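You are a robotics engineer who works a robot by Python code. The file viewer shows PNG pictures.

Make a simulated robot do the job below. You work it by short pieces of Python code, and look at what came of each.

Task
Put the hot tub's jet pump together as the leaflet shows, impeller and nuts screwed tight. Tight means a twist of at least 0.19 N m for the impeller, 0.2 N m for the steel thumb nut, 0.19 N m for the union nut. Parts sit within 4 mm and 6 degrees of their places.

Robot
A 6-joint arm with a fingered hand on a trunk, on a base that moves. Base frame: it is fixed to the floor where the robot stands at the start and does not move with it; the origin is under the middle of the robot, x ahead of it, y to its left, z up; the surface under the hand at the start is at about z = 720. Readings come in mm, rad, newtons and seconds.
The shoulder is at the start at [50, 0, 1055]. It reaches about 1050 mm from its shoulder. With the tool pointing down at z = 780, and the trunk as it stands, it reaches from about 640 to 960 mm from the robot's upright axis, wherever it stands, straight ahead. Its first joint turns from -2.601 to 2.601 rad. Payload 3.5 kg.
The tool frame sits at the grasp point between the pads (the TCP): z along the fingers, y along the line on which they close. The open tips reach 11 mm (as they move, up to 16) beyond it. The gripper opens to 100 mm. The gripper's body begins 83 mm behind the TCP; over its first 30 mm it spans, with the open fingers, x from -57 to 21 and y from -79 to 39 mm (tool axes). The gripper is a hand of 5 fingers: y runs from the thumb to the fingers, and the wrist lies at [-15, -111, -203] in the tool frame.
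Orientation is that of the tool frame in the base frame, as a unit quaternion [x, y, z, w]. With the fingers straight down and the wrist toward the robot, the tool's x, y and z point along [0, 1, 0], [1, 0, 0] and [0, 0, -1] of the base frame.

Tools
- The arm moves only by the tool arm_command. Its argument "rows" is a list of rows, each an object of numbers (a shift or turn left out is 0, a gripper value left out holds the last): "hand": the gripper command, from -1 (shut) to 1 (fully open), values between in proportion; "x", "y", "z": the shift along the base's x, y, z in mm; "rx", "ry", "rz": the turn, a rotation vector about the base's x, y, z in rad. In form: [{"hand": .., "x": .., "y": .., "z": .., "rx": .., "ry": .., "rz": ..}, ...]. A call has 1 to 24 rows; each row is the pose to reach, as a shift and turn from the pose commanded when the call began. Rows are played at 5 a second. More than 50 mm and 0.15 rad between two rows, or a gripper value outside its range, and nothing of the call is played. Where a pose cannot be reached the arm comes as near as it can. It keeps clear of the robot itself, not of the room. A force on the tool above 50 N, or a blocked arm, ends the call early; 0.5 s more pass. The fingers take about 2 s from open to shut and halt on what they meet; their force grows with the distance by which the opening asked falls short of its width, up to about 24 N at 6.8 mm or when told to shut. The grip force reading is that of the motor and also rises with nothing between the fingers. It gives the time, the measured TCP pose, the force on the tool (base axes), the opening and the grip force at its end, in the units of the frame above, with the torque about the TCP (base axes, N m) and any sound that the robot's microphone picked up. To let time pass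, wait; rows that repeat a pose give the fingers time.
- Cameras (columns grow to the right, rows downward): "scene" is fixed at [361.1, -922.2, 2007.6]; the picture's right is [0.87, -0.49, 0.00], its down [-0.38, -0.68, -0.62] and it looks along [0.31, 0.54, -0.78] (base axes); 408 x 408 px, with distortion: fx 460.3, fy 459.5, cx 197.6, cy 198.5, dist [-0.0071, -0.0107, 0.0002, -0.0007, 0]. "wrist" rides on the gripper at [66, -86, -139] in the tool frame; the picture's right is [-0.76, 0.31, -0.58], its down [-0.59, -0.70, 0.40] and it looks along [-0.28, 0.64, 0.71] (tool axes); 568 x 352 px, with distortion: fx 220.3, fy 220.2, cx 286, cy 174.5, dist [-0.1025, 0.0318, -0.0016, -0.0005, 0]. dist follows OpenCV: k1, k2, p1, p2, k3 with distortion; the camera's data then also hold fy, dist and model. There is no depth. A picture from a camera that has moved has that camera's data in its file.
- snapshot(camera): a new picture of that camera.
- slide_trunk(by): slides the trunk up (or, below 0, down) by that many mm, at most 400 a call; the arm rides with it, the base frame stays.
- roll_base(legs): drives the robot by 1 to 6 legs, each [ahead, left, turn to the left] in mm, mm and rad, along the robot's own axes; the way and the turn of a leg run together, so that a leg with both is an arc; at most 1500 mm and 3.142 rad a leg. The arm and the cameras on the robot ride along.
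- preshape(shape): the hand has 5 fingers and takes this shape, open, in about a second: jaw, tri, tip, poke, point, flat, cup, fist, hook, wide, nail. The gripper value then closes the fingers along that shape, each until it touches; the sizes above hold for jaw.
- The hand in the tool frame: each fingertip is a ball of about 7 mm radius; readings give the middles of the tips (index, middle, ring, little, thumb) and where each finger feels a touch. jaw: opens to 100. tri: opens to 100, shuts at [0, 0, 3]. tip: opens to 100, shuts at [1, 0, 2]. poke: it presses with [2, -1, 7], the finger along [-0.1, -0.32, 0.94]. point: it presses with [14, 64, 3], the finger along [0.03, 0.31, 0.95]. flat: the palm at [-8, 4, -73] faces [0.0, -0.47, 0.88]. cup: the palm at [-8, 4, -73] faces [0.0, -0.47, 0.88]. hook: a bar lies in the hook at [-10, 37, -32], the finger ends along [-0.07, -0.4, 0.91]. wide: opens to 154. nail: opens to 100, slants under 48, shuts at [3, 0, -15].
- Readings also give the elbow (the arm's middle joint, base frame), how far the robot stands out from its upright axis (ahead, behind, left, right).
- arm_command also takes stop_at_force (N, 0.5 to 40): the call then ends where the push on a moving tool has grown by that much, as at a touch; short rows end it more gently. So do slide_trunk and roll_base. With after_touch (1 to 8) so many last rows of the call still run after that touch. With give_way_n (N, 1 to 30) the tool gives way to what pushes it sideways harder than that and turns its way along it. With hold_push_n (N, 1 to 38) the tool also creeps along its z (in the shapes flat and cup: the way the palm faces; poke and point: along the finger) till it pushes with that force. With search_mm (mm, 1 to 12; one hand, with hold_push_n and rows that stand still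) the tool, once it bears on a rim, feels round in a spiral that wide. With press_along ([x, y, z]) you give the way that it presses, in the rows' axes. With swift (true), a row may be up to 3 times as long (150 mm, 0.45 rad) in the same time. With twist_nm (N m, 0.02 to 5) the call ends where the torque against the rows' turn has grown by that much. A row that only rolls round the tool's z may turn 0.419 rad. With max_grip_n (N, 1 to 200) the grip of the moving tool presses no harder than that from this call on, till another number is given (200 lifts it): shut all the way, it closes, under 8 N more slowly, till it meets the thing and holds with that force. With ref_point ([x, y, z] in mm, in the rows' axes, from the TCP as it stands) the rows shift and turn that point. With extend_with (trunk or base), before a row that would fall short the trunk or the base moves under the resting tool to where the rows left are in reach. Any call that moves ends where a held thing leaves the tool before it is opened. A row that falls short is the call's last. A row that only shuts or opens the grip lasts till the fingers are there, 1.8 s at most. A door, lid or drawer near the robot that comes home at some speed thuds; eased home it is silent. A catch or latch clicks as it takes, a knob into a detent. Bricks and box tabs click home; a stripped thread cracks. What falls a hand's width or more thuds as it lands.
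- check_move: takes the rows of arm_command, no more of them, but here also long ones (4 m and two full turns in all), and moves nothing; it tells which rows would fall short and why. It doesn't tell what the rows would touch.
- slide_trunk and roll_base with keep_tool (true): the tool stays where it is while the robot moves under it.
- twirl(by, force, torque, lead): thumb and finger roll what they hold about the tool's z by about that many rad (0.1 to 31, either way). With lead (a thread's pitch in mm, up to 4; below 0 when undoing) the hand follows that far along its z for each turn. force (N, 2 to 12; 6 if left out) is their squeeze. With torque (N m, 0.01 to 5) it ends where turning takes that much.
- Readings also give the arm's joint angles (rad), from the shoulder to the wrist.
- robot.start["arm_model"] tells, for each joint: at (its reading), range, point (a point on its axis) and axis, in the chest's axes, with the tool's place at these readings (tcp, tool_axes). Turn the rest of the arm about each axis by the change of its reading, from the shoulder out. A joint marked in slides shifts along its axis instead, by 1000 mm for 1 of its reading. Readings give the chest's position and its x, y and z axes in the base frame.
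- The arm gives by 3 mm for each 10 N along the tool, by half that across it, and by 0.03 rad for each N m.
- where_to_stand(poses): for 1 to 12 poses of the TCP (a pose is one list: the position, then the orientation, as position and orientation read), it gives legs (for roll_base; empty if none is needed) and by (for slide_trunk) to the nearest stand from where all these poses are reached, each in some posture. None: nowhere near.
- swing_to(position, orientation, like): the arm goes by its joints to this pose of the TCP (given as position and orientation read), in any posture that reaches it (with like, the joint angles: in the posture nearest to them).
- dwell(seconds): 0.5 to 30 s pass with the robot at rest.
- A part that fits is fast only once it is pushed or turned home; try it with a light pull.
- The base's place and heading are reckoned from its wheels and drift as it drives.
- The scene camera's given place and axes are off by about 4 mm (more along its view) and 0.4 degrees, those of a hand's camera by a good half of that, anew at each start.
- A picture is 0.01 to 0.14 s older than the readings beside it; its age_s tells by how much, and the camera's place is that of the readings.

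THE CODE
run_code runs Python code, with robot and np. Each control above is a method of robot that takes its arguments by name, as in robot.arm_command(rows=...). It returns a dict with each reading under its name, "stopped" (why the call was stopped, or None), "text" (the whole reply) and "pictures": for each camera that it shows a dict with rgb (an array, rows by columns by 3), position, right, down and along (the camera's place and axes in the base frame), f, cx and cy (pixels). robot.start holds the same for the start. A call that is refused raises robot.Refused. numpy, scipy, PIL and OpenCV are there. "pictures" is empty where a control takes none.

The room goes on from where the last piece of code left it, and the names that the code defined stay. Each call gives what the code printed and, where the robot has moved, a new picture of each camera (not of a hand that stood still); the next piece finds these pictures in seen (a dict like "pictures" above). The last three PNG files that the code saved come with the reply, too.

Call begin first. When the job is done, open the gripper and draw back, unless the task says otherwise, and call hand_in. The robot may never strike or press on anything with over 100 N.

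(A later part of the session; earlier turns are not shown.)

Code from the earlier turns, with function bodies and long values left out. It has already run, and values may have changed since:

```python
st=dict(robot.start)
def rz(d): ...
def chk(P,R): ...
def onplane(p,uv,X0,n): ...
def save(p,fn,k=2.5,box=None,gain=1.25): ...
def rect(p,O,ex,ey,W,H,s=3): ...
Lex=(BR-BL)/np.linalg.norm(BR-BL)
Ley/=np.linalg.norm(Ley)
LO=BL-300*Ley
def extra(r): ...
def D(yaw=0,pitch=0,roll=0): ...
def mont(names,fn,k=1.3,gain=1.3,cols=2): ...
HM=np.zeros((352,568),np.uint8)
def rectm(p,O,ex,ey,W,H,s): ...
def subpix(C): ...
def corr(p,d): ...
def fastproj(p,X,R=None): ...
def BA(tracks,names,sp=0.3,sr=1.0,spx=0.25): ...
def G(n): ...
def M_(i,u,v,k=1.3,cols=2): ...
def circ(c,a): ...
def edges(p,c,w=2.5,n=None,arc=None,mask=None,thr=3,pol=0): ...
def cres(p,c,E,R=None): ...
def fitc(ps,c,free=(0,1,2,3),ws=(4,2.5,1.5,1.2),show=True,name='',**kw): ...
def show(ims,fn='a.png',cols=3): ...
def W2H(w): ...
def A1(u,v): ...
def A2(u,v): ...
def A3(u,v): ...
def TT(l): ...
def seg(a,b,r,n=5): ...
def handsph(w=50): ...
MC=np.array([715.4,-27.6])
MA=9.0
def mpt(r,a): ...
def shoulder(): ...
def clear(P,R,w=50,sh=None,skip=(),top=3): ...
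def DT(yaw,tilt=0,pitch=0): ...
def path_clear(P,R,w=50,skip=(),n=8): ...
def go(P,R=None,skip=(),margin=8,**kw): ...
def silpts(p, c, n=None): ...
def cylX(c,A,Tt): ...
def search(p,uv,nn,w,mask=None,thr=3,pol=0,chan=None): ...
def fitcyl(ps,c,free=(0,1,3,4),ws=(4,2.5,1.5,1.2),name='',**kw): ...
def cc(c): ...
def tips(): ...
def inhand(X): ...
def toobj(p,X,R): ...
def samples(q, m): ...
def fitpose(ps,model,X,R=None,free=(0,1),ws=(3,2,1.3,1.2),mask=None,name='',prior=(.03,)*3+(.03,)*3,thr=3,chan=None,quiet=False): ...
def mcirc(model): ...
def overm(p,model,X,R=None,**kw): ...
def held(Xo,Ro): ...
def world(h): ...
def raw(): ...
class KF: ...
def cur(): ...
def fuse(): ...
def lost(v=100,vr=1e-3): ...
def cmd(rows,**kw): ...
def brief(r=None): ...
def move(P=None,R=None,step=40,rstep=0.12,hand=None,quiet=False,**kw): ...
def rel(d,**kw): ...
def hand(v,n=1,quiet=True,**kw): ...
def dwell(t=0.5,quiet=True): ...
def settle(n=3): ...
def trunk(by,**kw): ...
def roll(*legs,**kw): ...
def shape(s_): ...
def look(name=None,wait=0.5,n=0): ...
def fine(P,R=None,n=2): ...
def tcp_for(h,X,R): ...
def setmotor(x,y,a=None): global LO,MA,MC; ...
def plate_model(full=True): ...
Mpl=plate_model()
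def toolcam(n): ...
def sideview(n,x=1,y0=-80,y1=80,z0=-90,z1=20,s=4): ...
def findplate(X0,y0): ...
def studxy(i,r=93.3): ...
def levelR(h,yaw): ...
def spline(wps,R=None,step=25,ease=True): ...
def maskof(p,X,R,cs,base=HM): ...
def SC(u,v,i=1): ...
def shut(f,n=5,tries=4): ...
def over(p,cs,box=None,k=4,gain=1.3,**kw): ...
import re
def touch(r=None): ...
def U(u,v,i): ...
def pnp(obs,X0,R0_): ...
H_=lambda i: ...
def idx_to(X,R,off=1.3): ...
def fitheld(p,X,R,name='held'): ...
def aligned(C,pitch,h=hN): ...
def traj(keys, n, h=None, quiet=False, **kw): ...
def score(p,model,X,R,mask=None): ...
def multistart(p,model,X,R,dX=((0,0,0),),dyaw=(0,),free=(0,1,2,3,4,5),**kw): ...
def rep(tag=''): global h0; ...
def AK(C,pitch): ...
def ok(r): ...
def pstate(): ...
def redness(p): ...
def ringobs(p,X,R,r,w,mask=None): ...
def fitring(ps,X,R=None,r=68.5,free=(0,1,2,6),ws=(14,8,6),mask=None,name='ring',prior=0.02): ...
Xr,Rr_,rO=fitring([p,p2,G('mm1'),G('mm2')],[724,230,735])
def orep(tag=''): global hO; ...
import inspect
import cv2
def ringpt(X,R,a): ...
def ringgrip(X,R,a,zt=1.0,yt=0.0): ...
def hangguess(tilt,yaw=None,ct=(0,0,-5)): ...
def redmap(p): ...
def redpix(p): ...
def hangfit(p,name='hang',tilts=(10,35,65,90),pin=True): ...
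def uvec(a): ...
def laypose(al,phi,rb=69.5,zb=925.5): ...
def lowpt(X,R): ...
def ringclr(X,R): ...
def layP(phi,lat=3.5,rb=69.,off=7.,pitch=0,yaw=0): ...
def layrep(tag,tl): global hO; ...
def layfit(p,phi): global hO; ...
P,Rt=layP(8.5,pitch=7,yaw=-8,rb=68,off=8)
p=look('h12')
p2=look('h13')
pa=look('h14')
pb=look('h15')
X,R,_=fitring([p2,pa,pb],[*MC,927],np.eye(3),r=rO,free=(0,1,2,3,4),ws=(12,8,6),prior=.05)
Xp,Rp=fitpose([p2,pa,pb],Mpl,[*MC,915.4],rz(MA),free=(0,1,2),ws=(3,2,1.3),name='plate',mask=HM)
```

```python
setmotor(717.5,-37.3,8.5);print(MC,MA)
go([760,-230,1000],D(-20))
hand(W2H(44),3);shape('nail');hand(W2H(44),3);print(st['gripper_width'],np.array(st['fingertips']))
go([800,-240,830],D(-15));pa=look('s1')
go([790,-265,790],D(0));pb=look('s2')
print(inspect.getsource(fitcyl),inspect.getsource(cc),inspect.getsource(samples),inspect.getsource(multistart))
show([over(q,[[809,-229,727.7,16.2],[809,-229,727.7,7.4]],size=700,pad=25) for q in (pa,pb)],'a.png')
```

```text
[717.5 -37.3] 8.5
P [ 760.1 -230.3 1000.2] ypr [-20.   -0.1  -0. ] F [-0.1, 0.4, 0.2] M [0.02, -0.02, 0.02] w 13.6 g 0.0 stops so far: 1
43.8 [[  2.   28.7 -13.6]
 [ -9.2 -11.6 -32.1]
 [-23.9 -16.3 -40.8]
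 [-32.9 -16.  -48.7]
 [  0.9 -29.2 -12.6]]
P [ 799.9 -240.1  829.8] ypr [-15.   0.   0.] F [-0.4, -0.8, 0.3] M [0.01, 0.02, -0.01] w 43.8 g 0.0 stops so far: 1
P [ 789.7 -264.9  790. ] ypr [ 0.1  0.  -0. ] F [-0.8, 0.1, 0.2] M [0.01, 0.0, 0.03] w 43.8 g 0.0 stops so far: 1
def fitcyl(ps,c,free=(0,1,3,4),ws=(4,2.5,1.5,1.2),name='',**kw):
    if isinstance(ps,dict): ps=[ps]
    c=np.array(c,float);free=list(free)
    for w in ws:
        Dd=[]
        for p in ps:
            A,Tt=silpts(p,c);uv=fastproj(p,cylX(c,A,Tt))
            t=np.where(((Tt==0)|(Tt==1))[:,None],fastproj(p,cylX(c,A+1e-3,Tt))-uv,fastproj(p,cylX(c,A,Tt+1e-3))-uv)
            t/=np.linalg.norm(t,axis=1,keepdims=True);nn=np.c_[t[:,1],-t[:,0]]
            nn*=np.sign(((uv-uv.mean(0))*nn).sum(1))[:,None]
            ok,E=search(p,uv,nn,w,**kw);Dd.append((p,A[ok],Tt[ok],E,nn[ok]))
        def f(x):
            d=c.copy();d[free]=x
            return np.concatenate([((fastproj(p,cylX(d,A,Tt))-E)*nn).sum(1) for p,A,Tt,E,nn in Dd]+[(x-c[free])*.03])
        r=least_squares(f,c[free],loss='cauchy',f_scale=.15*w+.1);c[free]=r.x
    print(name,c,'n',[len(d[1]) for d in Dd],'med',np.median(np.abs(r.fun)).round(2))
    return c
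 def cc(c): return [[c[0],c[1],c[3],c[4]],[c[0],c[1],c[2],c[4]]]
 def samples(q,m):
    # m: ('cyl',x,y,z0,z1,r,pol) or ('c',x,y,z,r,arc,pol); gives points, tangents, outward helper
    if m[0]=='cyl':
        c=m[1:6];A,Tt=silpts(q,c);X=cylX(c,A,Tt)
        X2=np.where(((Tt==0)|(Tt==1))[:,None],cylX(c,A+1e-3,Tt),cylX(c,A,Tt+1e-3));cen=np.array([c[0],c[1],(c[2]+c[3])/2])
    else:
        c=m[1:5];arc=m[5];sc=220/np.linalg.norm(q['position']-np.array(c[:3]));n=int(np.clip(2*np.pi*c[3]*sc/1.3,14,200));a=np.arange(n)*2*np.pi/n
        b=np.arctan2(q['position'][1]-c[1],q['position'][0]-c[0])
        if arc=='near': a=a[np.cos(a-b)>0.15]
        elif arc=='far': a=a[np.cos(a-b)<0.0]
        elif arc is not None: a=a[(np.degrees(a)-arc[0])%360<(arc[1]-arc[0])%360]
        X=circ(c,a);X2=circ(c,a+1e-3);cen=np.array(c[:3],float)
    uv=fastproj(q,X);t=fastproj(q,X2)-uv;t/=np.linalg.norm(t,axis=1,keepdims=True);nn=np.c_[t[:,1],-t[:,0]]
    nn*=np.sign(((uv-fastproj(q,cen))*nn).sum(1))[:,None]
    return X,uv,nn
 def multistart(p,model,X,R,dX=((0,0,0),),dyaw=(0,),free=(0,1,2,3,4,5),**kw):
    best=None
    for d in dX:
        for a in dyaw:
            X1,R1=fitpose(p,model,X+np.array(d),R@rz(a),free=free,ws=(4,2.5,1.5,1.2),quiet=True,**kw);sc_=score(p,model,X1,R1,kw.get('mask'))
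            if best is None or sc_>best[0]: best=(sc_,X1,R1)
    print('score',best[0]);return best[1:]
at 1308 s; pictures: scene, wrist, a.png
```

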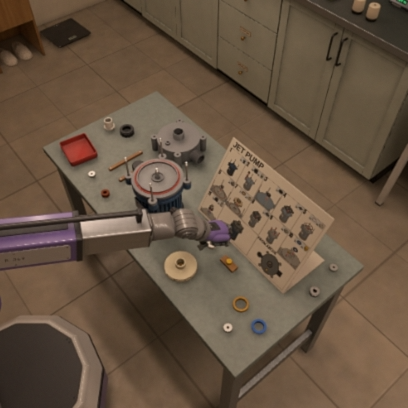

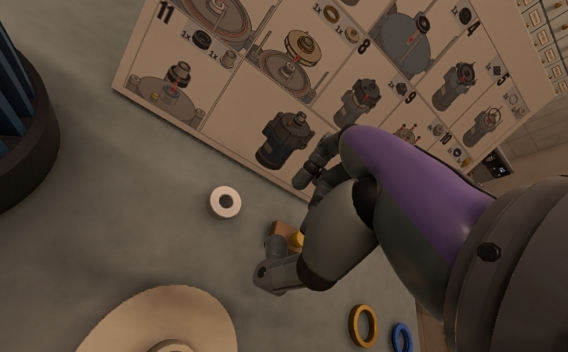

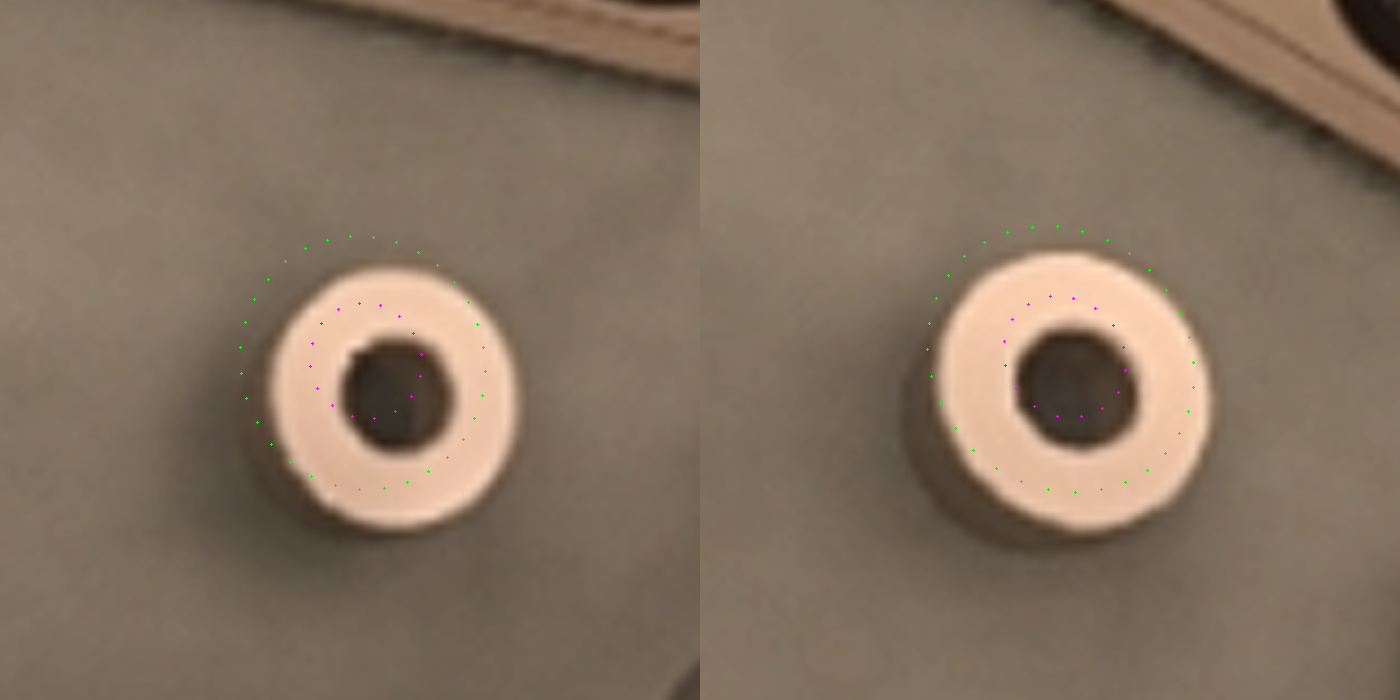

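```python
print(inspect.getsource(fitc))
Mse=[('c',0,0,0,16.2,None,-1),('c',0,0,0,7.4,None,1)]
Xs,_=multistart([pa,pb],Mse,np.array([806,-233,728.]),np.eye(3),free=(0,1,2),dX=((0,0,0),(-2,0,0),(0,-2,2)))
print(Xs)
c1=fitc([pa,pb],[*Xs,16.2]);c2=fitc([pa,pb],[*Xs,7.4])
def rect(p,O,ex,ey,W,H,k=3,gain=1.3):
    a,b=np.meshgrid(np.arange(0,W,1/k),np.arange(0,H,1/k));Xw=O+a[...,None]*ex+b[...,None]*ey
    uv=fastproj(p,Xw.reshape(-1,3)).reshape(*a.shape,2).astype(np.float32)
    return np.clip(cv2.remap(p['rgb'],uv[...,0],uv[...,1],cv2.INTER_CUBIC)*gain,0,255).astype(np.uint8)
print(LO,Lex,Ley)
show([rect(pb,LO+290*Ley-10*Lex,Lex,-Ley,430,300,k=3.3)],'a.png')
show([over(q,[[*Xs,16.2],[*Xs,7.4],[*Xs[:2],719.7,16.2]],size=500,pad=15,gain=2) for q in (pa,pb)],'b.png')
```

```text
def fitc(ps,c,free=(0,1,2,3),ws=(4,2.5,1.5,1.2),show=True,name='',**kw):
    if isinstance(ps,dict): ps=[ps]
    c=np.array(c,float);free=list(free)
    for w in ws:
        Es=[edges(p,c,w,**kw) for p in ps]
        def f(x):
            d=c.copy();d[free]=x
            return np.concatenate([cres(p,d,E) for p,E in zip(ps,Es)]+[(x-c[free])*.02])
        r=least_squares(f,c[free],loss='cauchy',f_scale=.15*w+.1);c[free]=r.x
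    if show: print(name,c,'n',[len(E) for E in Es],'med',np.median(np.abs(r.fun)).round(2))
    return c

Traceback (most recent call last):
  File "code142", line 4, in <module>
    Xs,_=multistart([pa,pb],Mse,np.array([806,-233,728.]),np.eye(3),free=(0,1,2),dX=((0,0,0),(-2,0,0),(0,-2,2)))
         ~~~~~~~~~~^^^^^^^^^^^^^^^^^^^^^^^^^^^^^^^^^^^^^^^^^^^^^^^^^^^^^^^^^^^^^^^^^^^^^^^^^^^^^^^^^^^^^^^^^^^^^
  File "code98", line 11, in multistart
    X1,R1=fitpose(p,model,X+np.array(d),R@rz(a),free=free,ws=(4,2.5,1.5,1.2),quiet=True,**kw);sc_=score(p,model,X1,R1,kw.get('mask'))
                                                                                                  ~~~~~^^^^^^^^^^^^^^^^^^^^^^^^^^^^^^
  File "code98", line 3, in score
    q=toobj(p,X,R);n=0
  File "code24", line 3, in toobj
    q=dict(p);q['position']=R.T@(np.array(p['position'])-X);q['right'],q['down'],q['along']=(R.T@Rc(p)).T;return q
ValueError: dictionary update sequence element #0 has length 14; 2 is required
at 1308 s; pictures: none, as the robot has not moved
```

```python
Xs,_=fitpose([pa,pb],Mse,np.array([806,-233,728.]),np.eye(3),free=(0,1,2),ws=(6,4,2.5,1.5))
c1=fitc([pa,pb],[*Xs,16.2]);c2=fitc([pa,pb],[*Xs,7.4])
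def rect(p,O,ex,ey,W,H,k=3,gain=1.3):
    a,b=np.meshgrid(np.arange(0,W,1/k),np.arange(0,H,1/k));Xw=O+a[...,None]*ex+b[...,None]*ey
    uv=fastproj(p,Xw.reshape(-1,3)).reshape(*a.shape,2).astype(np.float32)
    return np.clip(cv2.remap(p['rgb'],uv[...,0],uv[...,1],cv2.INTER_CUBIC)*gain,0,255).astype(np.uint8)
print(LO,Lex,Ley)
show([rect(pb,LO+290*Ley-10*Lex,Lex,-Ley,430,300,k=3.3)],'a.png')
show([over(q,[[*Xs,16.2],[*Xs,7.4],[*Xs[:2],719.7,16.2]],size=500,pad=15,gain=2) for q in (pa,pb)],'b.png')
```

```text
X [ 803.96 -231.56  733.15] axis [0. 0.] yaw 0.0 n [96, 111] med 0.29
 [ 803.31 -231.2   734.53   15.93] n [58, 64] med 0.21
 [ 803.52 -231.28  733.68    7.23] n [23, 29] med 0.18
[986.   -59.95 984.57] [ 0.17 -0.99  0.  ] [-0.47 -0.08 -0.88]
at 1308 s; pictures: a.png, b.png
```

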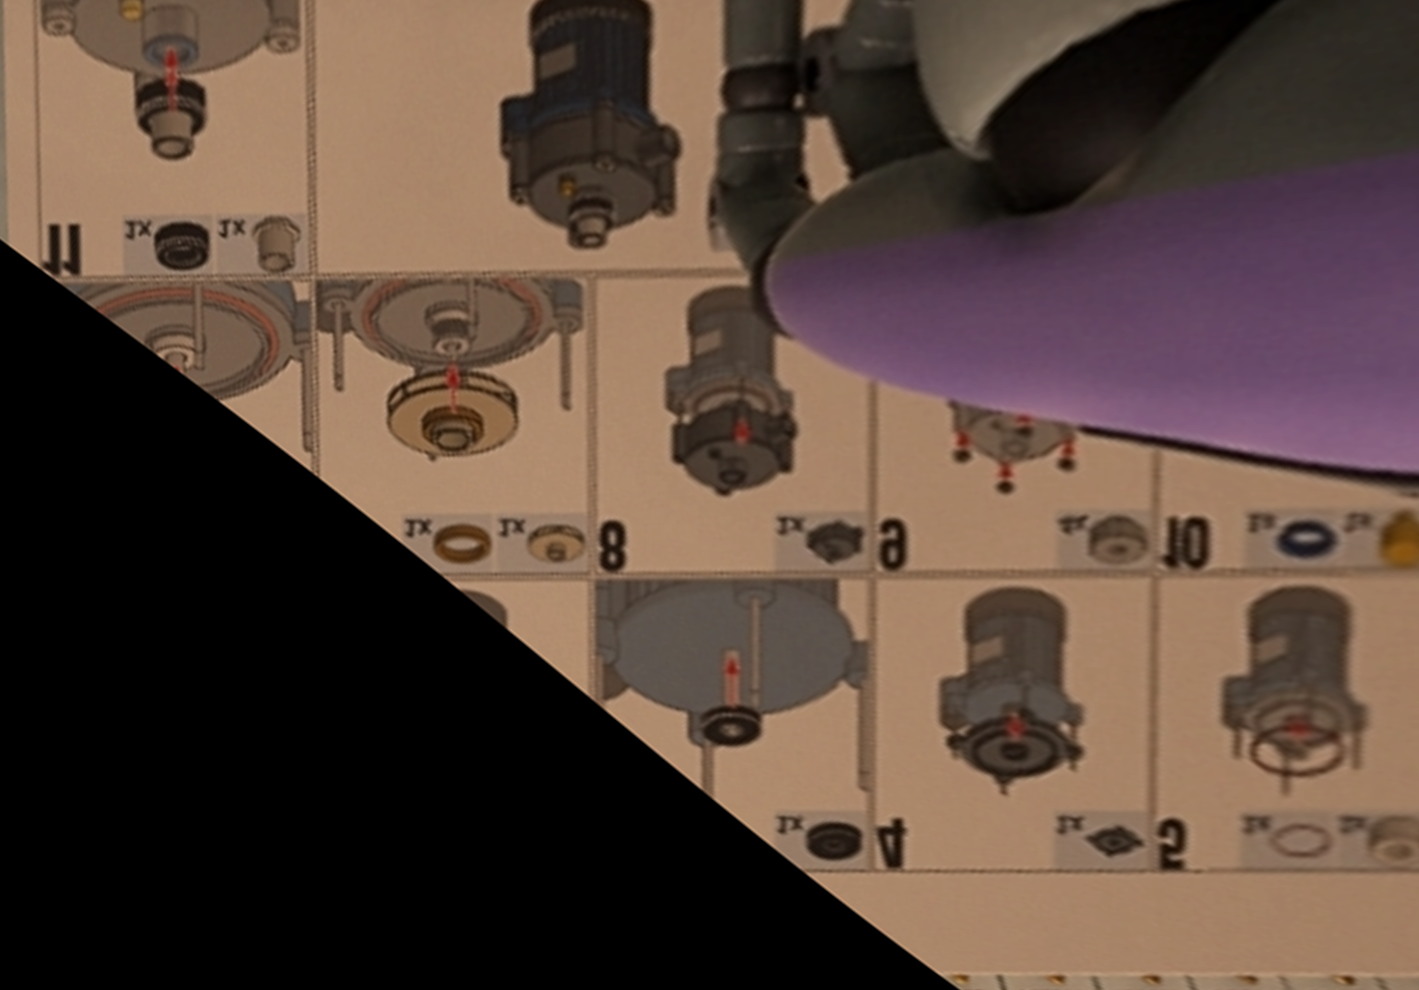

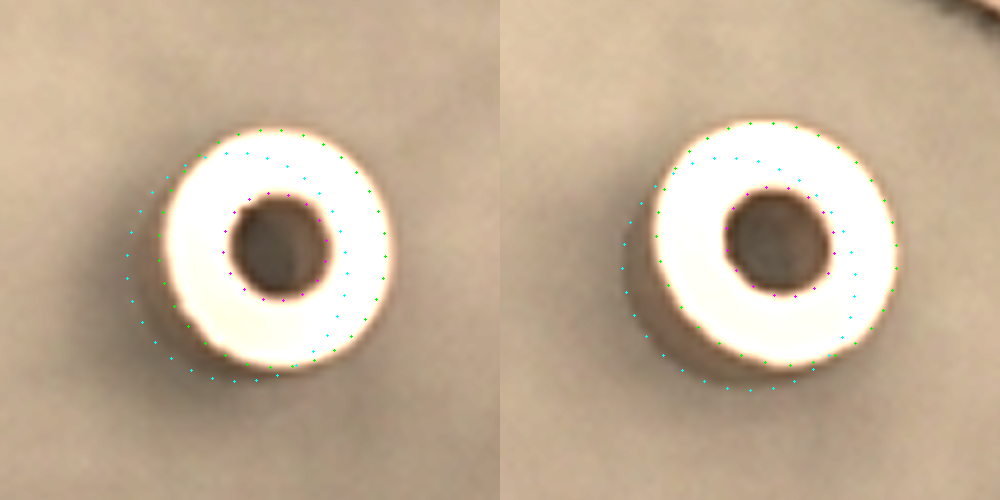

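```python
shape('tri');hand(W2H(48),3)
go([770,-250,790],D(12));pc=look('s3')
go([806,-232,775],D(-10));pd=look('s4');print(np.array(st['fingertips']),st['gripper_width'])
ps=[pa,pb,pc,pd]
Xs,_=fitpose(ps,Mse,Xs,np.eye(3),free=(0,1,2),ws=(4,2.5,1.5),mask=None)
c1=fitc(ps,[*Xs,16.2]);c2=fitc(ps,[*Xs,7.4])
for q in ps: fitpose(q,Mse,Xs,np.eye(3),free=(0,1),ws=(2.5,1.5))
show([over(q,[[*Xs,16.2],[*Xs,7.4],[*Xs[:2],719.7,16.2]],size=500,pad=15,gain=1.5) for q in (pc,pd)],'b.png')
```

```text
P [ 770.1 -250.   789.8] ypr [12.  0. -0.] F [0.5, 0.8, 0.6] M [0.02, 0.03, -0.03] w 47.4 g 0.0 stops so far: 1
P [ 806.1 -232.3  774.9] ypr [-10.  -0.  -0.] F [-1.2, 1.0, 0.4] M [-0.01, 0.02, -0.02] w 47.4 g 0.0 stops so far: 1
[[  8.9  30.8   3.9]
 [ -9.   31.2   3.3]
 [-23.6 -17.1 -40.6]
 [-34.3 -15.5 -49.4]
 [ -0.4 -32.    3.2]] 47.4
 X [ 803.55 -231.46  733.58] axis [0. 0.] yaw 0.0 n [96, 111, 104, 111] med 0.31
 [ 802.88 -231.1   734.89   15.82] n [56, 64, 57, 61] med 0.19
 [ 802.61 -231.03  735.03    7.25] n [21, 29, 26, 31] med 0.17
 X [ 804.1  -232.24  733.58] axis [0. 0.] yaw 0.0 n [96] med 0.17
 X [ 803.63 -231.22  733.58] axis [0. 0.] yaw 0.0 n [111] med 0.17
 X [ 803.39 -231.13  733.58] axis [0. 0.] yaw 0.0 n [104] med 0.18
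 X [ 803.2  -231.94  733.58] axis [0. 0.] yaw 0.0 n [109] med 0.26
at 1314 s; pictures: scene, wrist, b.png
```

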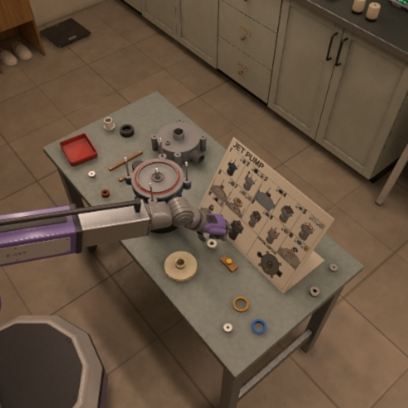

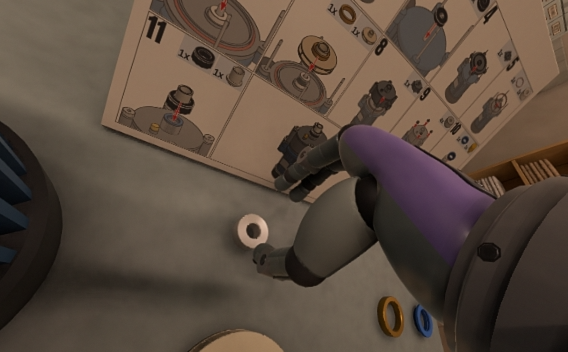

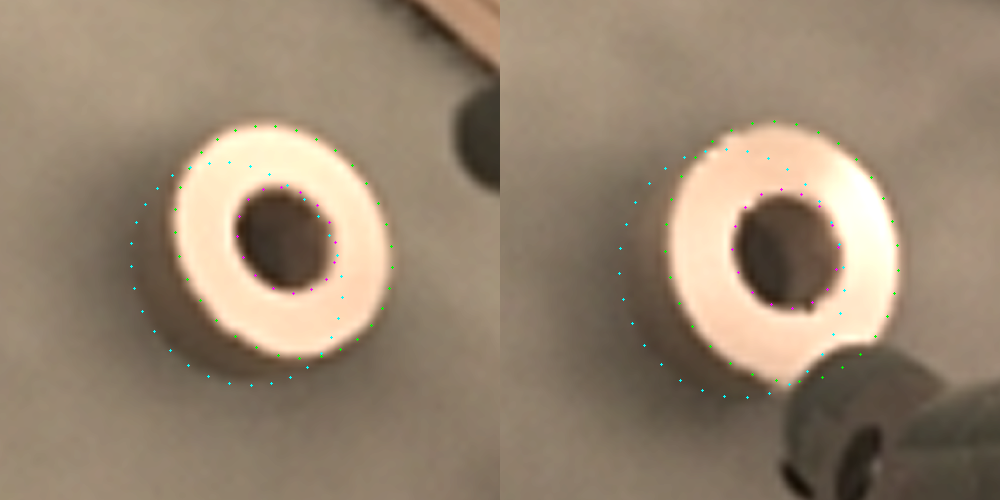

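```python
Mse=[('c',0,0,0,15.85,None,-1),('c',0,0,0,7.3,None,1)]
Xs=np.array([803.0,-231.3,734.6])
hand(W2H(43),2)
r=move([803.0,-231.3,745],D(-6),quiet=True);r=move([803.0,-231.3,734.2],step=5,stop_at_force=4)
r=shut(7);print(np.array(st['fingertips'])[[0,1,4]])
r=rel([0,0,15],step=5)
p=look('s5');print(np.array(st['fingertips'])[[0,1,4]],touch())
X,R=fitpose(p,Mse,Xs+[0,0,15],np.eye(3),free=(0,1),ws=(4,2.5,1.5),mask=None);hS=held(X,R);print(hS[0])
show([overm(p,Mse,X,R,size=700,pad=15)],'b.png')
```

```text
P [ 803.1 -231.4  734.2] ypr [-6.  -0.1  0.1] F [-0.4, 0.5, 0.2] M [0.03, 0.0, 0.01] w 41.9 g 0.1 stops so far: 1
P [ 803.1 -231.4  734.2] ypr [-5.9 -0.1  0.1] F [-0.7, -0.2, -0.4] M [0.01, 0.01, -0.03] w 21.9 g 6.6 mean force: [0.04, -0.09, 0.05] | touch: [[5.9, 12.2, 3.2], [-6.6, 13.0, 4.2], -, -, [-0.2, -17.2, 3.2]] | stops so far: 1
[[  8.1  17.2   4.2]
 [ -8.7  18.6   3.9]
 [  0.9 -22.8   2.7]]
P [ 803.2 -231.3  749.2] ypr [-5.9 -0.1  0.1] F [0.6, -0.4, -0.7] M [0.05, 0.0, 0.01] w 22.6 g 6.9 touch: [[5.4, 12.1, 3.4], [-6.3, 13.1, 3.0], -, -, [-0.3, -16.8, 3.1]] | stops so far: 1
[[  9.3  16.5   3.7]
 [ -9.4  18.3   3.1]
 [  0.8 -22.2   3.2]] [[5.8, 11.9, 4.2], [-6.0, 13.5, 2.9], -, -, [0.3, -16.9, 2.6]]
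 X [ 801.75 -231.47  749.6 ] axis [0. 0.] yaw 0.0 n [115] med 0.27
[-0.39 -1.51 -0.32]
at 1321 s; pictures: scene, wrist, b.png
```

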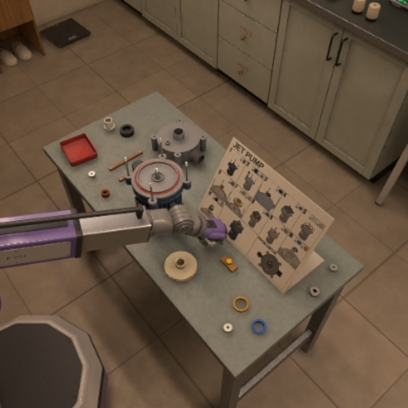

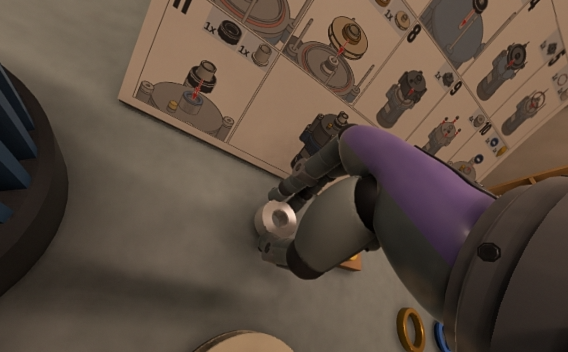

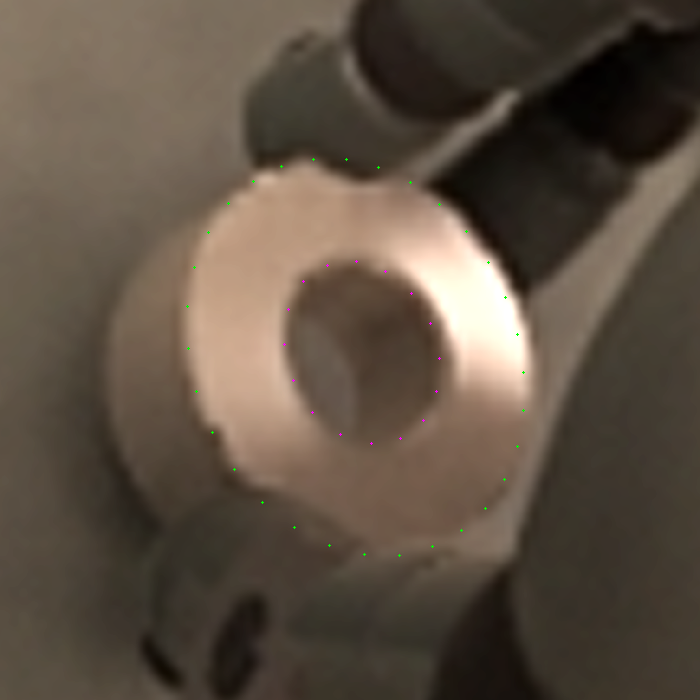

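```python
for h in (12,13,14,15):
    M=[('c',0,0,0,15.85,None,-1),('c',0,0,0,7.3,None,1),('c',0,0,-h,15.85,(100,170),0)]
    X1,R1=fitpose(p,M,X,np.eye(3),free=(0,1,2,3,4),ws=(3,2,1.3),name=str(h))
X1,R1=fitpose(p,Mse,X,np.eye(3),free=(0,1,2),ws=(3,2,1.3));print(held(X1,R1)[0])
show([overm(p,Mse+[('c',0,0,-14,15.85,None,0),('c',0,0,-14,7.3,None,0)],X1,R1,size=700,pad=15,gain=2)],'b.png')
r=spline([[800,-225,900],[790,-205,1030]],step=22)
r=spline([[719,-37,1030]],step=18)
p=look('s6');print(touch())
show([cv2.resize(p['rgb'][120:330,150:400],None,fx=4,fy=4,interpolation=cv2.INTER_CUBIC)],'a.png')
```

```text
12 X [ 800.12 -230.11  752.61] axis [1.3 0.8] yaw -0.01 n [130] med 0.19
13 X [ 801.21 -231.11  750.72] axis [0.3 1.8] yaw -0.0 n [129] med 0.16
14 X [ 802.96 -232.38  748.  ] axis [0.2 3.6] yaw -0.01 n [124] med 0.14
15 X [ 804.26 -233.38  745.95] axis [0.1 5.1] yaw -0.01 n [120] med 0.16
 X [ 800.52 -230.43  751.93] axis [0. 0.] yaw 0.0 n [112] med 0.19
[ 0.52 -2.83 -2.65]
P [ 789.7 -205.2 1030.1] ypr [-5.9 -0.2  0.1] F [-0.6, -0.5, -1.1] M [0.01, 0.02, -0.01] w 22.6 g 6.3 touch: [[6.8, 12.1, 3.8], [-6.0, 13.2, 2.3], -, -, [0.0, -16.6, 2.7]] | stops so far: 1
P [ 718.9  -36.5 1030.1] ypr [-5.9 -0.1  0.2] F [-0.6, -0.2, -0.4] M [-0.01, 0.0, 0.01] w 22.8 g 7.0 touch: [[5.4, 11.9, 4.3], [-6.3, 13.8, 3.3], -, -, [-0.3, -16.7, 3.2]] | stops so far: 1
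[[6.5, 11.8, 3.6], [-6.4, 13.0, 3.2], -, -, [-0.7, -17.2, 2.9]]
at 1328 s; pictures: scene, wrist, b.png, a.png
```

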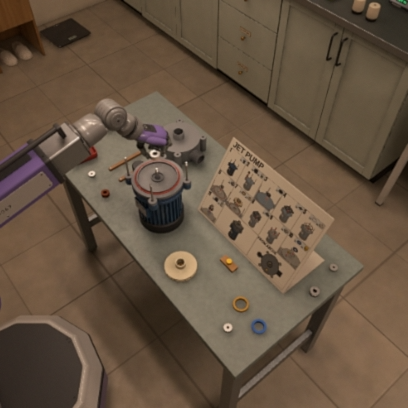

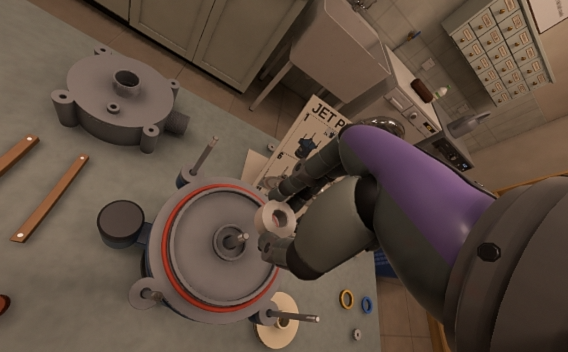

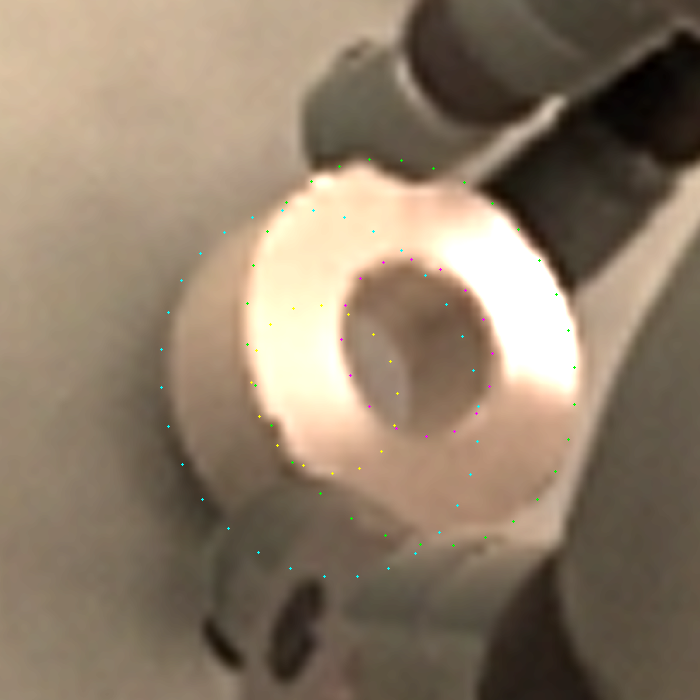

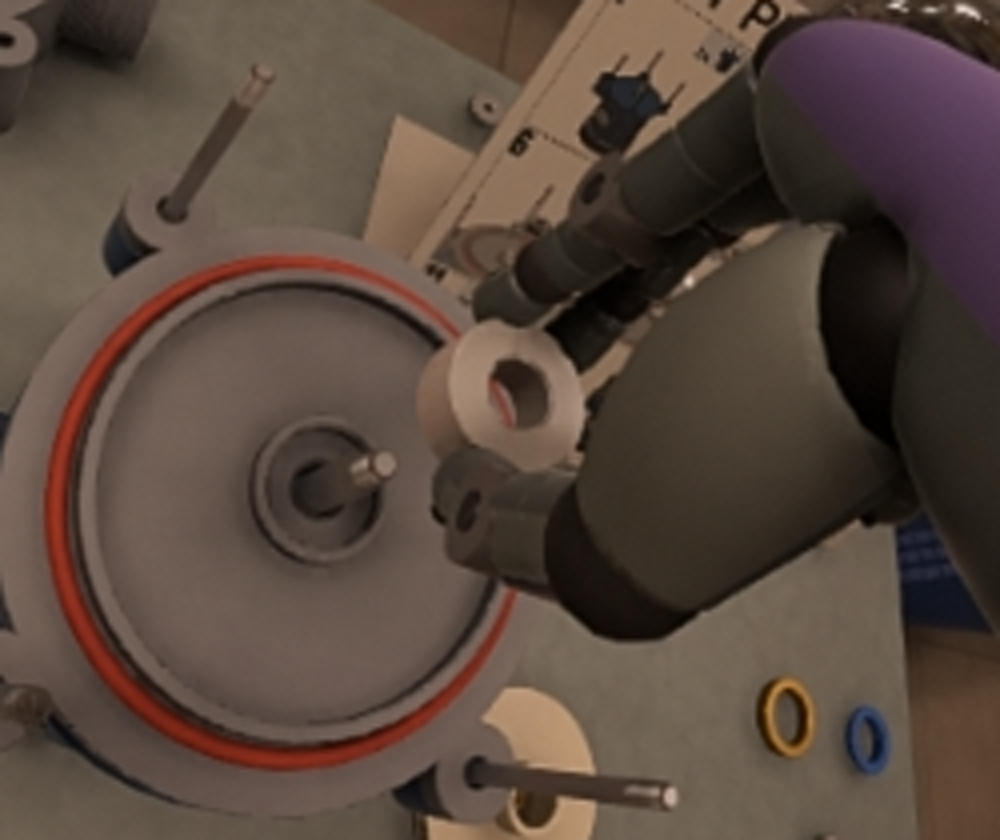

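```python
def infit(p,M,h,free=(0,1),ws=(3,2,1.3),name='held',**kw):
    P,R=cur();q=toobj(p,P,R@np.diag([1,-1,-1.]));F=np.diag([1,-1,-1.])   # tool frame with z up
    X,Rr=fitpose(q,M,F@h[0],F@h[1],free=free,ws=ws,quiet=True,**kw);h2=(F@X,F@Rr);print(name,h2[0],'axis',(h2[1][:2,2]*57.3).round(1));return h2
def platefit(p,free=(0,1)):
    return fitpose(p,Mpl+[('c',0,0,12.8,20.4,'near',0),('c',0,0,12.8,16.5,'far',0)],[*MC,915.4],rz(MA),free=free,ws=(3,2,1.3),name='plate',mask=HM)[0]
def contacts(n=5):
    A=[]
    for i in range(n):
        dwell(.5);m=re.findall(r'\[(-?[\d.]+), (-?[\d.]+), (-?[\d.]+)\]',touch())
        if len(m)==3: A.append(np.array(m,float))
    A=np.mean(A,0);M_=np.c_[2*A[:,:2],np.ones(3)];s_=np.linalg.solve(M_,(A[:,:2]**2).sum(1));print('contacts',A.round(1).tolist(),'centre',s_[:2].round(2),'r',np.sqrt(s_[2]+s_[0]**2+s_[1]**2).round(2));return s_[:2]
Mse=[('c',0,0,0,16.1,None,0),('c',0,0,0,7.35,None,1)]
hS=(np.array([-.9,-1.3,.3]),np.diag([1,-1,-1.]))
hS=infit(p,Mse,hS);contacts();Xp=platefit(p)
Rt=D(-6);go(tcp_for(hS,[*Xp[:2],984],Rt),Rt,skip=('shaft',),step=15)
p=look('s7');hS=infit(p,Mse,hS);Xp=platefit(p);print(world(hS)[0])
cs=fitc(p,[*Xp[:2],966,3.6],free=(0,1,3))
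show([over(p,[[*world(hS)[0],16.1],[*Xp[:2],966,4]],size=700,pad=15,gain=1.6)],'a.png')
```

```text
held [-0.69 -0.99  0.3 ] axis [0. 0.]
contacts [[6.2, 12.0, 4.1], [-6.1, 13.2, 3.5], [-0.2, -17.2, 2.9]] centre [-1.27 -1.64] r 15.59
plate X [716.95 -38.4  915.4 ] axis [0. 0.] yaw 8.5 n [185] med 0.2
P [718.  -38.  984.3] ypr [-6. -0.  0.] F [1.0, 0.6, 0.4] M [0.0, -0.03, 0.01] w 22.7 g 7.3 touch: [[6.1, 11.4, 3.7], [-5.5, 13.2, 4.4], -, -, [0.0, -17.2, 3.2]] | stops so far: 1
held [-0.95 -0.94  0.3 ] axis [0. 0.]
plate X [716.66 -37.42 915.4 ] axis [0. 0.] yaw 8.5 n [192] med 0.33
[717.   -38.92 983.99]
 [717.53 -39.76 966.     5.06] n [13] med 0.2
at 1333 s; pictures: scene, wrist, a.png
```

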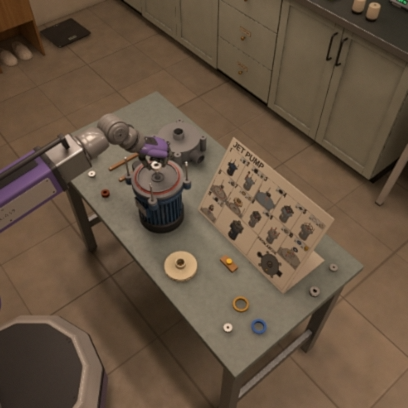

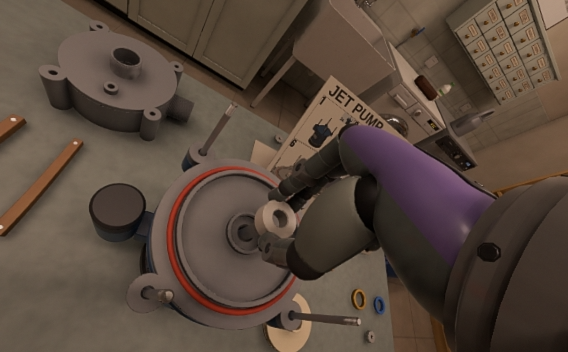

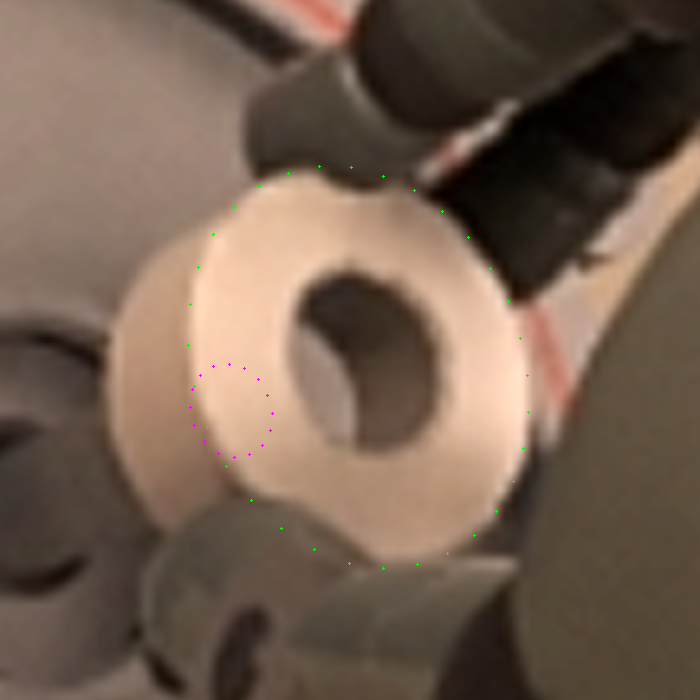

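```python
r=move(tcp_for(hS,[716.8,-37.9,980],Rt),Rt,quiet=True)
r=move(tcp_for(hS,[716.8,-37.9,961],Rt),Rt,step=3,stop_at_force=2.5)
p=look('s8');hS=infit(p,Mse,hS);Xp=platefit(p);print(world(hS)[0])
show([over(p,[[*world(hS)[0],16.1],[*Xp[:2],966,4]],size=700,pad=15,gain=1.6)],'a.png')
```

```text
P [717.9 -37.2 961.2] ypr [-6. -0.  0.] F [0.6, 0.6, -0.5] M [-0.01, 0.0, -0.03] w 22.7 g 6.9 touch: [[6.1, 11.5, 3.8], [-5.7, 13.4, 4.3], -, -, [0.1, -17.2, 2.9]] | stops so far: 1
held [-0.94 -0.8   0.3 ] axis [0. 0.]
plate X [716.43 -37.86 915.4 ] axis [0. 0.] yaw 8.5 n [191] med 0.3
[717.08 -38.08 960.81]
at 1336 s; pictures: scene, wrist, a.png
```

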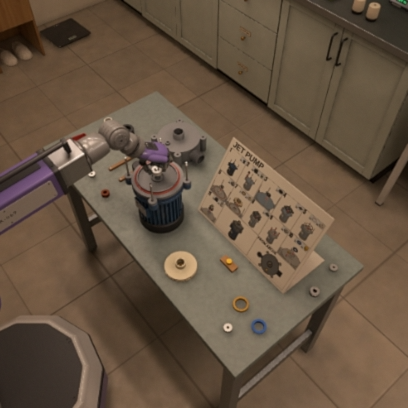

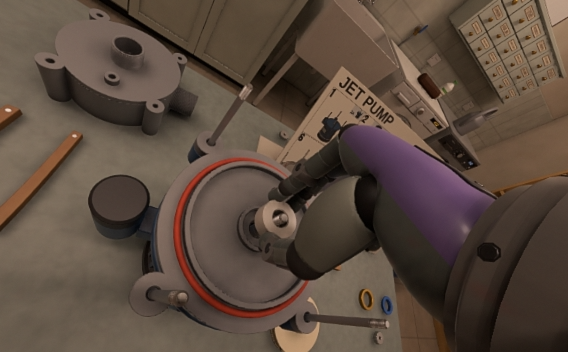

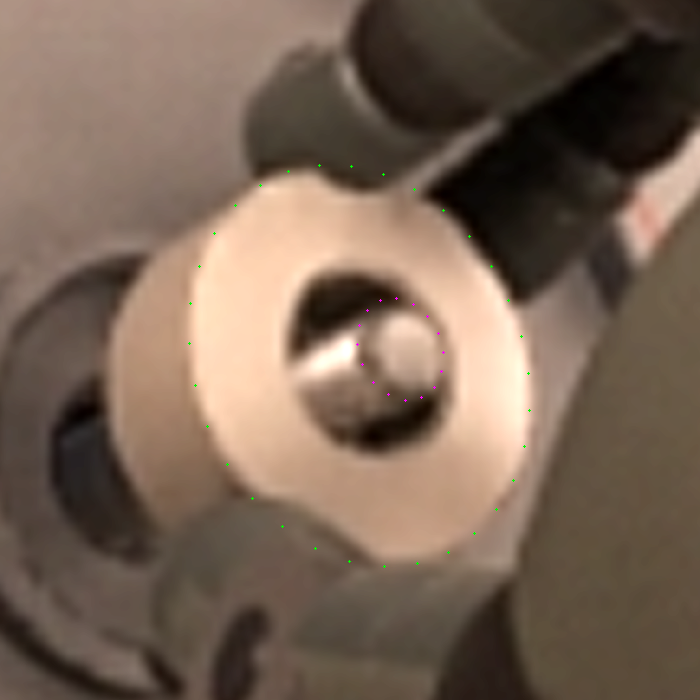

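```python
r=move(tcp_for(hS,[716.6,-37.9,936],Rt),Rt,step=3,stop_at_force=3)
dwell(.5,False)
p=look('s9');hS=infit(p,Mse,hS);Xp=platefit(p);print(world(hS)[0])
show([over(p,[[*world(hS)[0],16.1],[*Xp[:2],928.2,20.4]],size=700,pad=15,gain=1.6)],'a.png')
```

```text
P [718.4 -37.  941.1] ypr [-6.3 -0.2  0. ] F [-0.4, 0.1, 0.8] M [-0.01, -0.03, 0.02] w 21.2 g 7.7 touch: [[6.5, 11.5, 4.0], [-7.2, 14.0, 4.3], -, -, [0.5, -16.6, 3.2]] | stops so far: 1 | stopped in row 9: force
P [718.4 -37.  941.1] ypr [-6.3 -0.2  0. ] F [0.4, 0.4, 0.9] M [-0.05, 0.0, -0.03] w 22.1 g 7.0 mean force: [-0.16, -0.16, -0.02] | touch: [[6.2, 12.4, 3.0], [-6.2, 14.4, 5.0], -, -, [-1.0, -17.1, 3.6]] | stops so far: 1
held [-1.03 -0.97  0.3 ] axis [0. 0.]
plate X [717.26 -37.71 915.4 ] axis [0. 0.] yaw 8.5 n [165] med 0.29
[717.33 -37.96 940.81]
at 1339 s; pictures: scene, wrist, a.png
```

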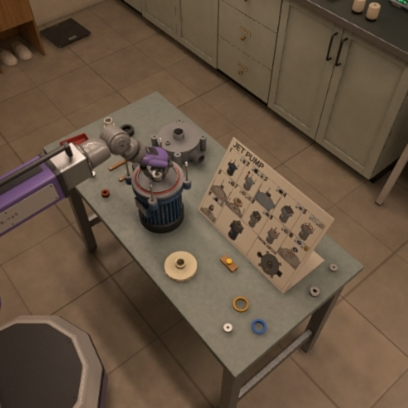

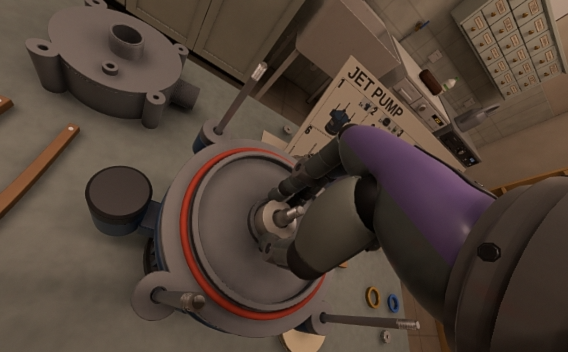

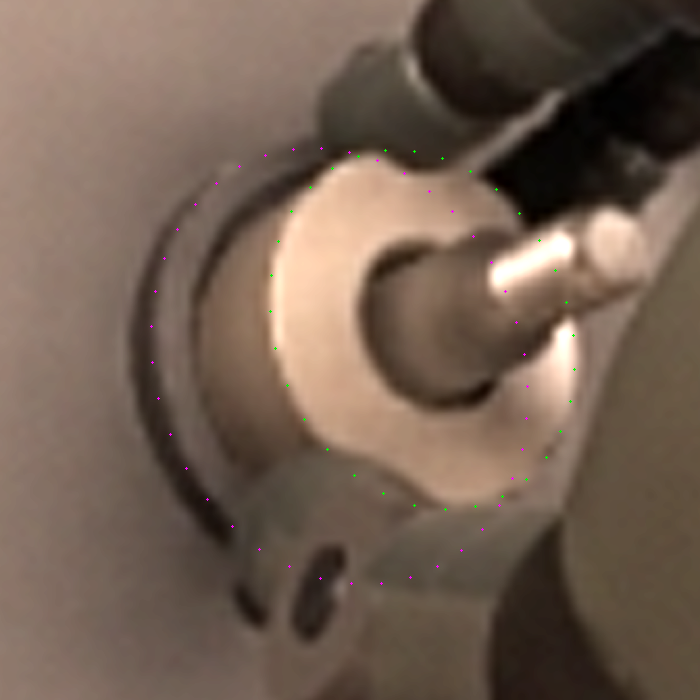

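```python
r=hand(W2H(38),4,quiet=False,max_grip_n=200);print(r['text'][-200:])
pa=look('s10')
r=rel([0,0,50],step=10,quiet=True)
pb=look('s11')
go([735,-65,1030],D(-25),skip=('shaft',));pc=look('s12')
Xp=fitpose([pa,pb,pc],Mpl,[*MC,915.4],rz(MA),free=(0,1,2),ws=(3,2,1.3),name='plate',mask=HM)[0]
X,R=fitpose([pa,pb,pc],Mse[:1],[*Xp[:2],935],np.eye(3),free=(0,1,2,3,4),ws=(4,2.5,1.5),name='seat')
show([over(q,[[*X,16.1],[*Xp[:2],928.2,20.4]],size=500,pad=12,gain=1.6) for q in (pa,pb,pc)],'a.png')
```

```text
P [718.5 -36.9 941.1] ypr [-6.3 -0.2  0. ] F [-0.3, 0.7, 0.2] M [0.01, -0.01, -0.03] w 35.8 g 0.1 mean force: [0.18, -0.13, -0.02] | stops so far: 1
27.4, -0.014]
stands out: [751.0, 349.0, 318.0, 310.0]
chest position: [26.0, -126.6, 1121.7]
chest axes: [[0.9999, -0.0102, -0.0007], [0.0102, 0.9999, -0.0009], [0.0007, 0.0009, 1.0]]
stops so far: 1
P [ 735.2  -65.  1029.9] ypr [-25.    0.    0.1] F [0.9, 0.7, 0.4] M [0.03, 0.0, 0.0] w 35.8 g 0.1 stops so far: 1
plate X [717.18 -37.53 915.83] axis [0. 0.] yaw 8.5 n [121, 135, 179] med 0.2
seat X [717.41 -37.64 937.56] axis [1.1 0.1] yaw -0.0 n [88, 66, 66] med 0.14
at 1345 s; pictures: scene, wrist, a.png
```

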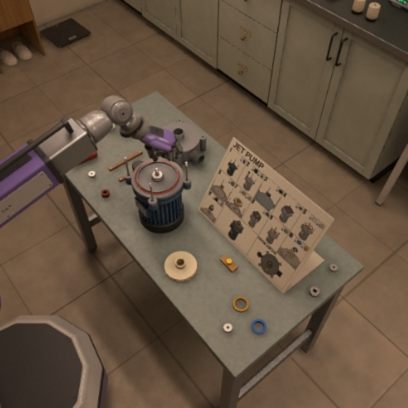

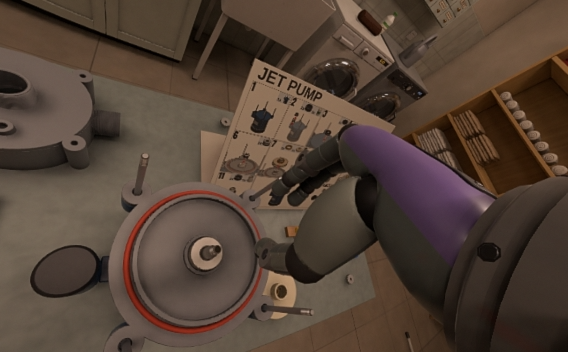

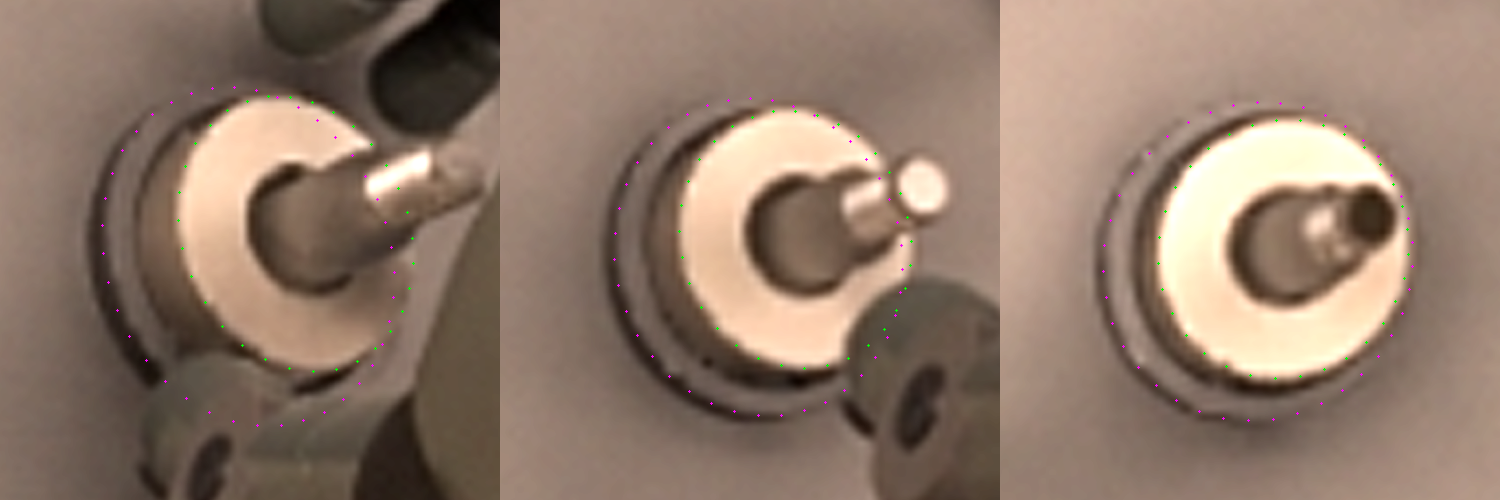

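```python
setmotor(717.2,-37.6,8.5)
hand(W2H(16),4);print(np.array(st['fingertips'])[[0,1,4]])
Rt=D(-6);go([718,-37.6,990],Rt,skip=('shaft',));r=move([718,-37.6,955],Rt,step=5,stop_at_force=3)
r=move([718,-37.6,942],Rt,step=1.5,stop_at_force=9);print(r['text'])
dwell(.5,False)
r=rel([0,0,45],step=10,quiet=True);pb=look('s13')
X,R=fitpose([pb],Mse[:1],[*MC,937.5],np.eye(3),free=(0,1,2),ws=(3,2.5,1.5),name='seat',mask=HM);platefit(pb)
show([over(q,[[*MC,937.5,16.1],[*MC,928.2,20.4]],size=500,pad=12,gain=1.6) for q in (G('s11'),pb)],'a.png')
```

```text
[[  7.8  15.3   3.6]
 [ -9.1  14.4   3.9]
 [ -0.1 -15.8   2.9]]
P [717.7 -37.4 989.9] ypr [-6.  -0.  -0.1] F [-0.2, -0.2, 0.5] M [-0.02, -0.02, -0.01] w 15.0 g 0.1 stops so far: 1
P [717.8 -37.5 954.9] ypr [-6. -0. -0.] F [0.2, -0.3, 0.4] M [0.0, -0.01, -0.03] w 15.0 g 0.1 stops so far: 1
P [717.7 -37.5 948.5] ypr [-5.8 -0.  -0.2] F [-0.6, 0.4, 4.6] M [-0.01, 0.04, 0.02] w 14.9 g 0.1 touch: [-, -, -, -, [0.3, -16.5, 11.1]] | stops so far: 1 | stopped in row 9: force
time: 1351.8
position: [717.5, -37.5, 948.5]
orientation: [0.742, 0.67, -0.001, 0.001]
ft_force: [-0.6, 0.4, 4.6]
moment: [-0.01, 0.04, 0.02]
gripper_width: 14.9
grip_force: 0.1
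shape: tri
fingertips: [[9.5, 14.9, 3.9], [-9.1, 14.4, 3.9], [-23.3, -15.9, -40.9], [-32.7, -16.5, -49.2], [-0.1, -15.8, 2.9]]
touch: [-, -, -, -, [0.3, -16.5, 11.1]]
joint angles: [-0.171, 1.627, 0.0, 0.058, -0.188, -1.007, 0.314]
elbow: [506.9, -57.5, 1143.1]
joints allow a turn about the tool's z of: [1.745, -1.571]
trunk travel left (down, up): [-617.0, 93.0]
robot x, y, heading: [24.0, -127.5, -0.014]
stands out: [742.0, 349.0, 318.0, 310.0]
chest position: [25.6, -126.6, 1121.7]
chest axes: [[0.9999, -0.0102, -0.0004], [0.0102, 0.9999, -0.0008], [0.0004, 0.0008, 1.0]]
stops so far: 1
stopped in row 9: the force on the tool changed by as much as was asked; the commanded pose now lies on the row's line, as far along as the tool got
P [717.7 -37.5 948.5] ypr [-5.8 -0.  -0.2] F [-0.3, -0.6, 3.6] M [0.02, 0.04, -0.01] w 15.1 g 0.1 mean force: [-0.68, -0.43, 3.48] | touch: [-, -, -, -, [-0.2, -15.7, 10.3]] | stops so far: 1
seat X [717.35 -36.98 937.05] axis [0. 0.] yaw 0.0 n [75] med 0.07
plate X [717.01 -36.58 915.4 ] axis [0. 0.] yaw 8.5 n [168] med 0.27
at 1354 s; pictures: scene, wrist, a.png
```

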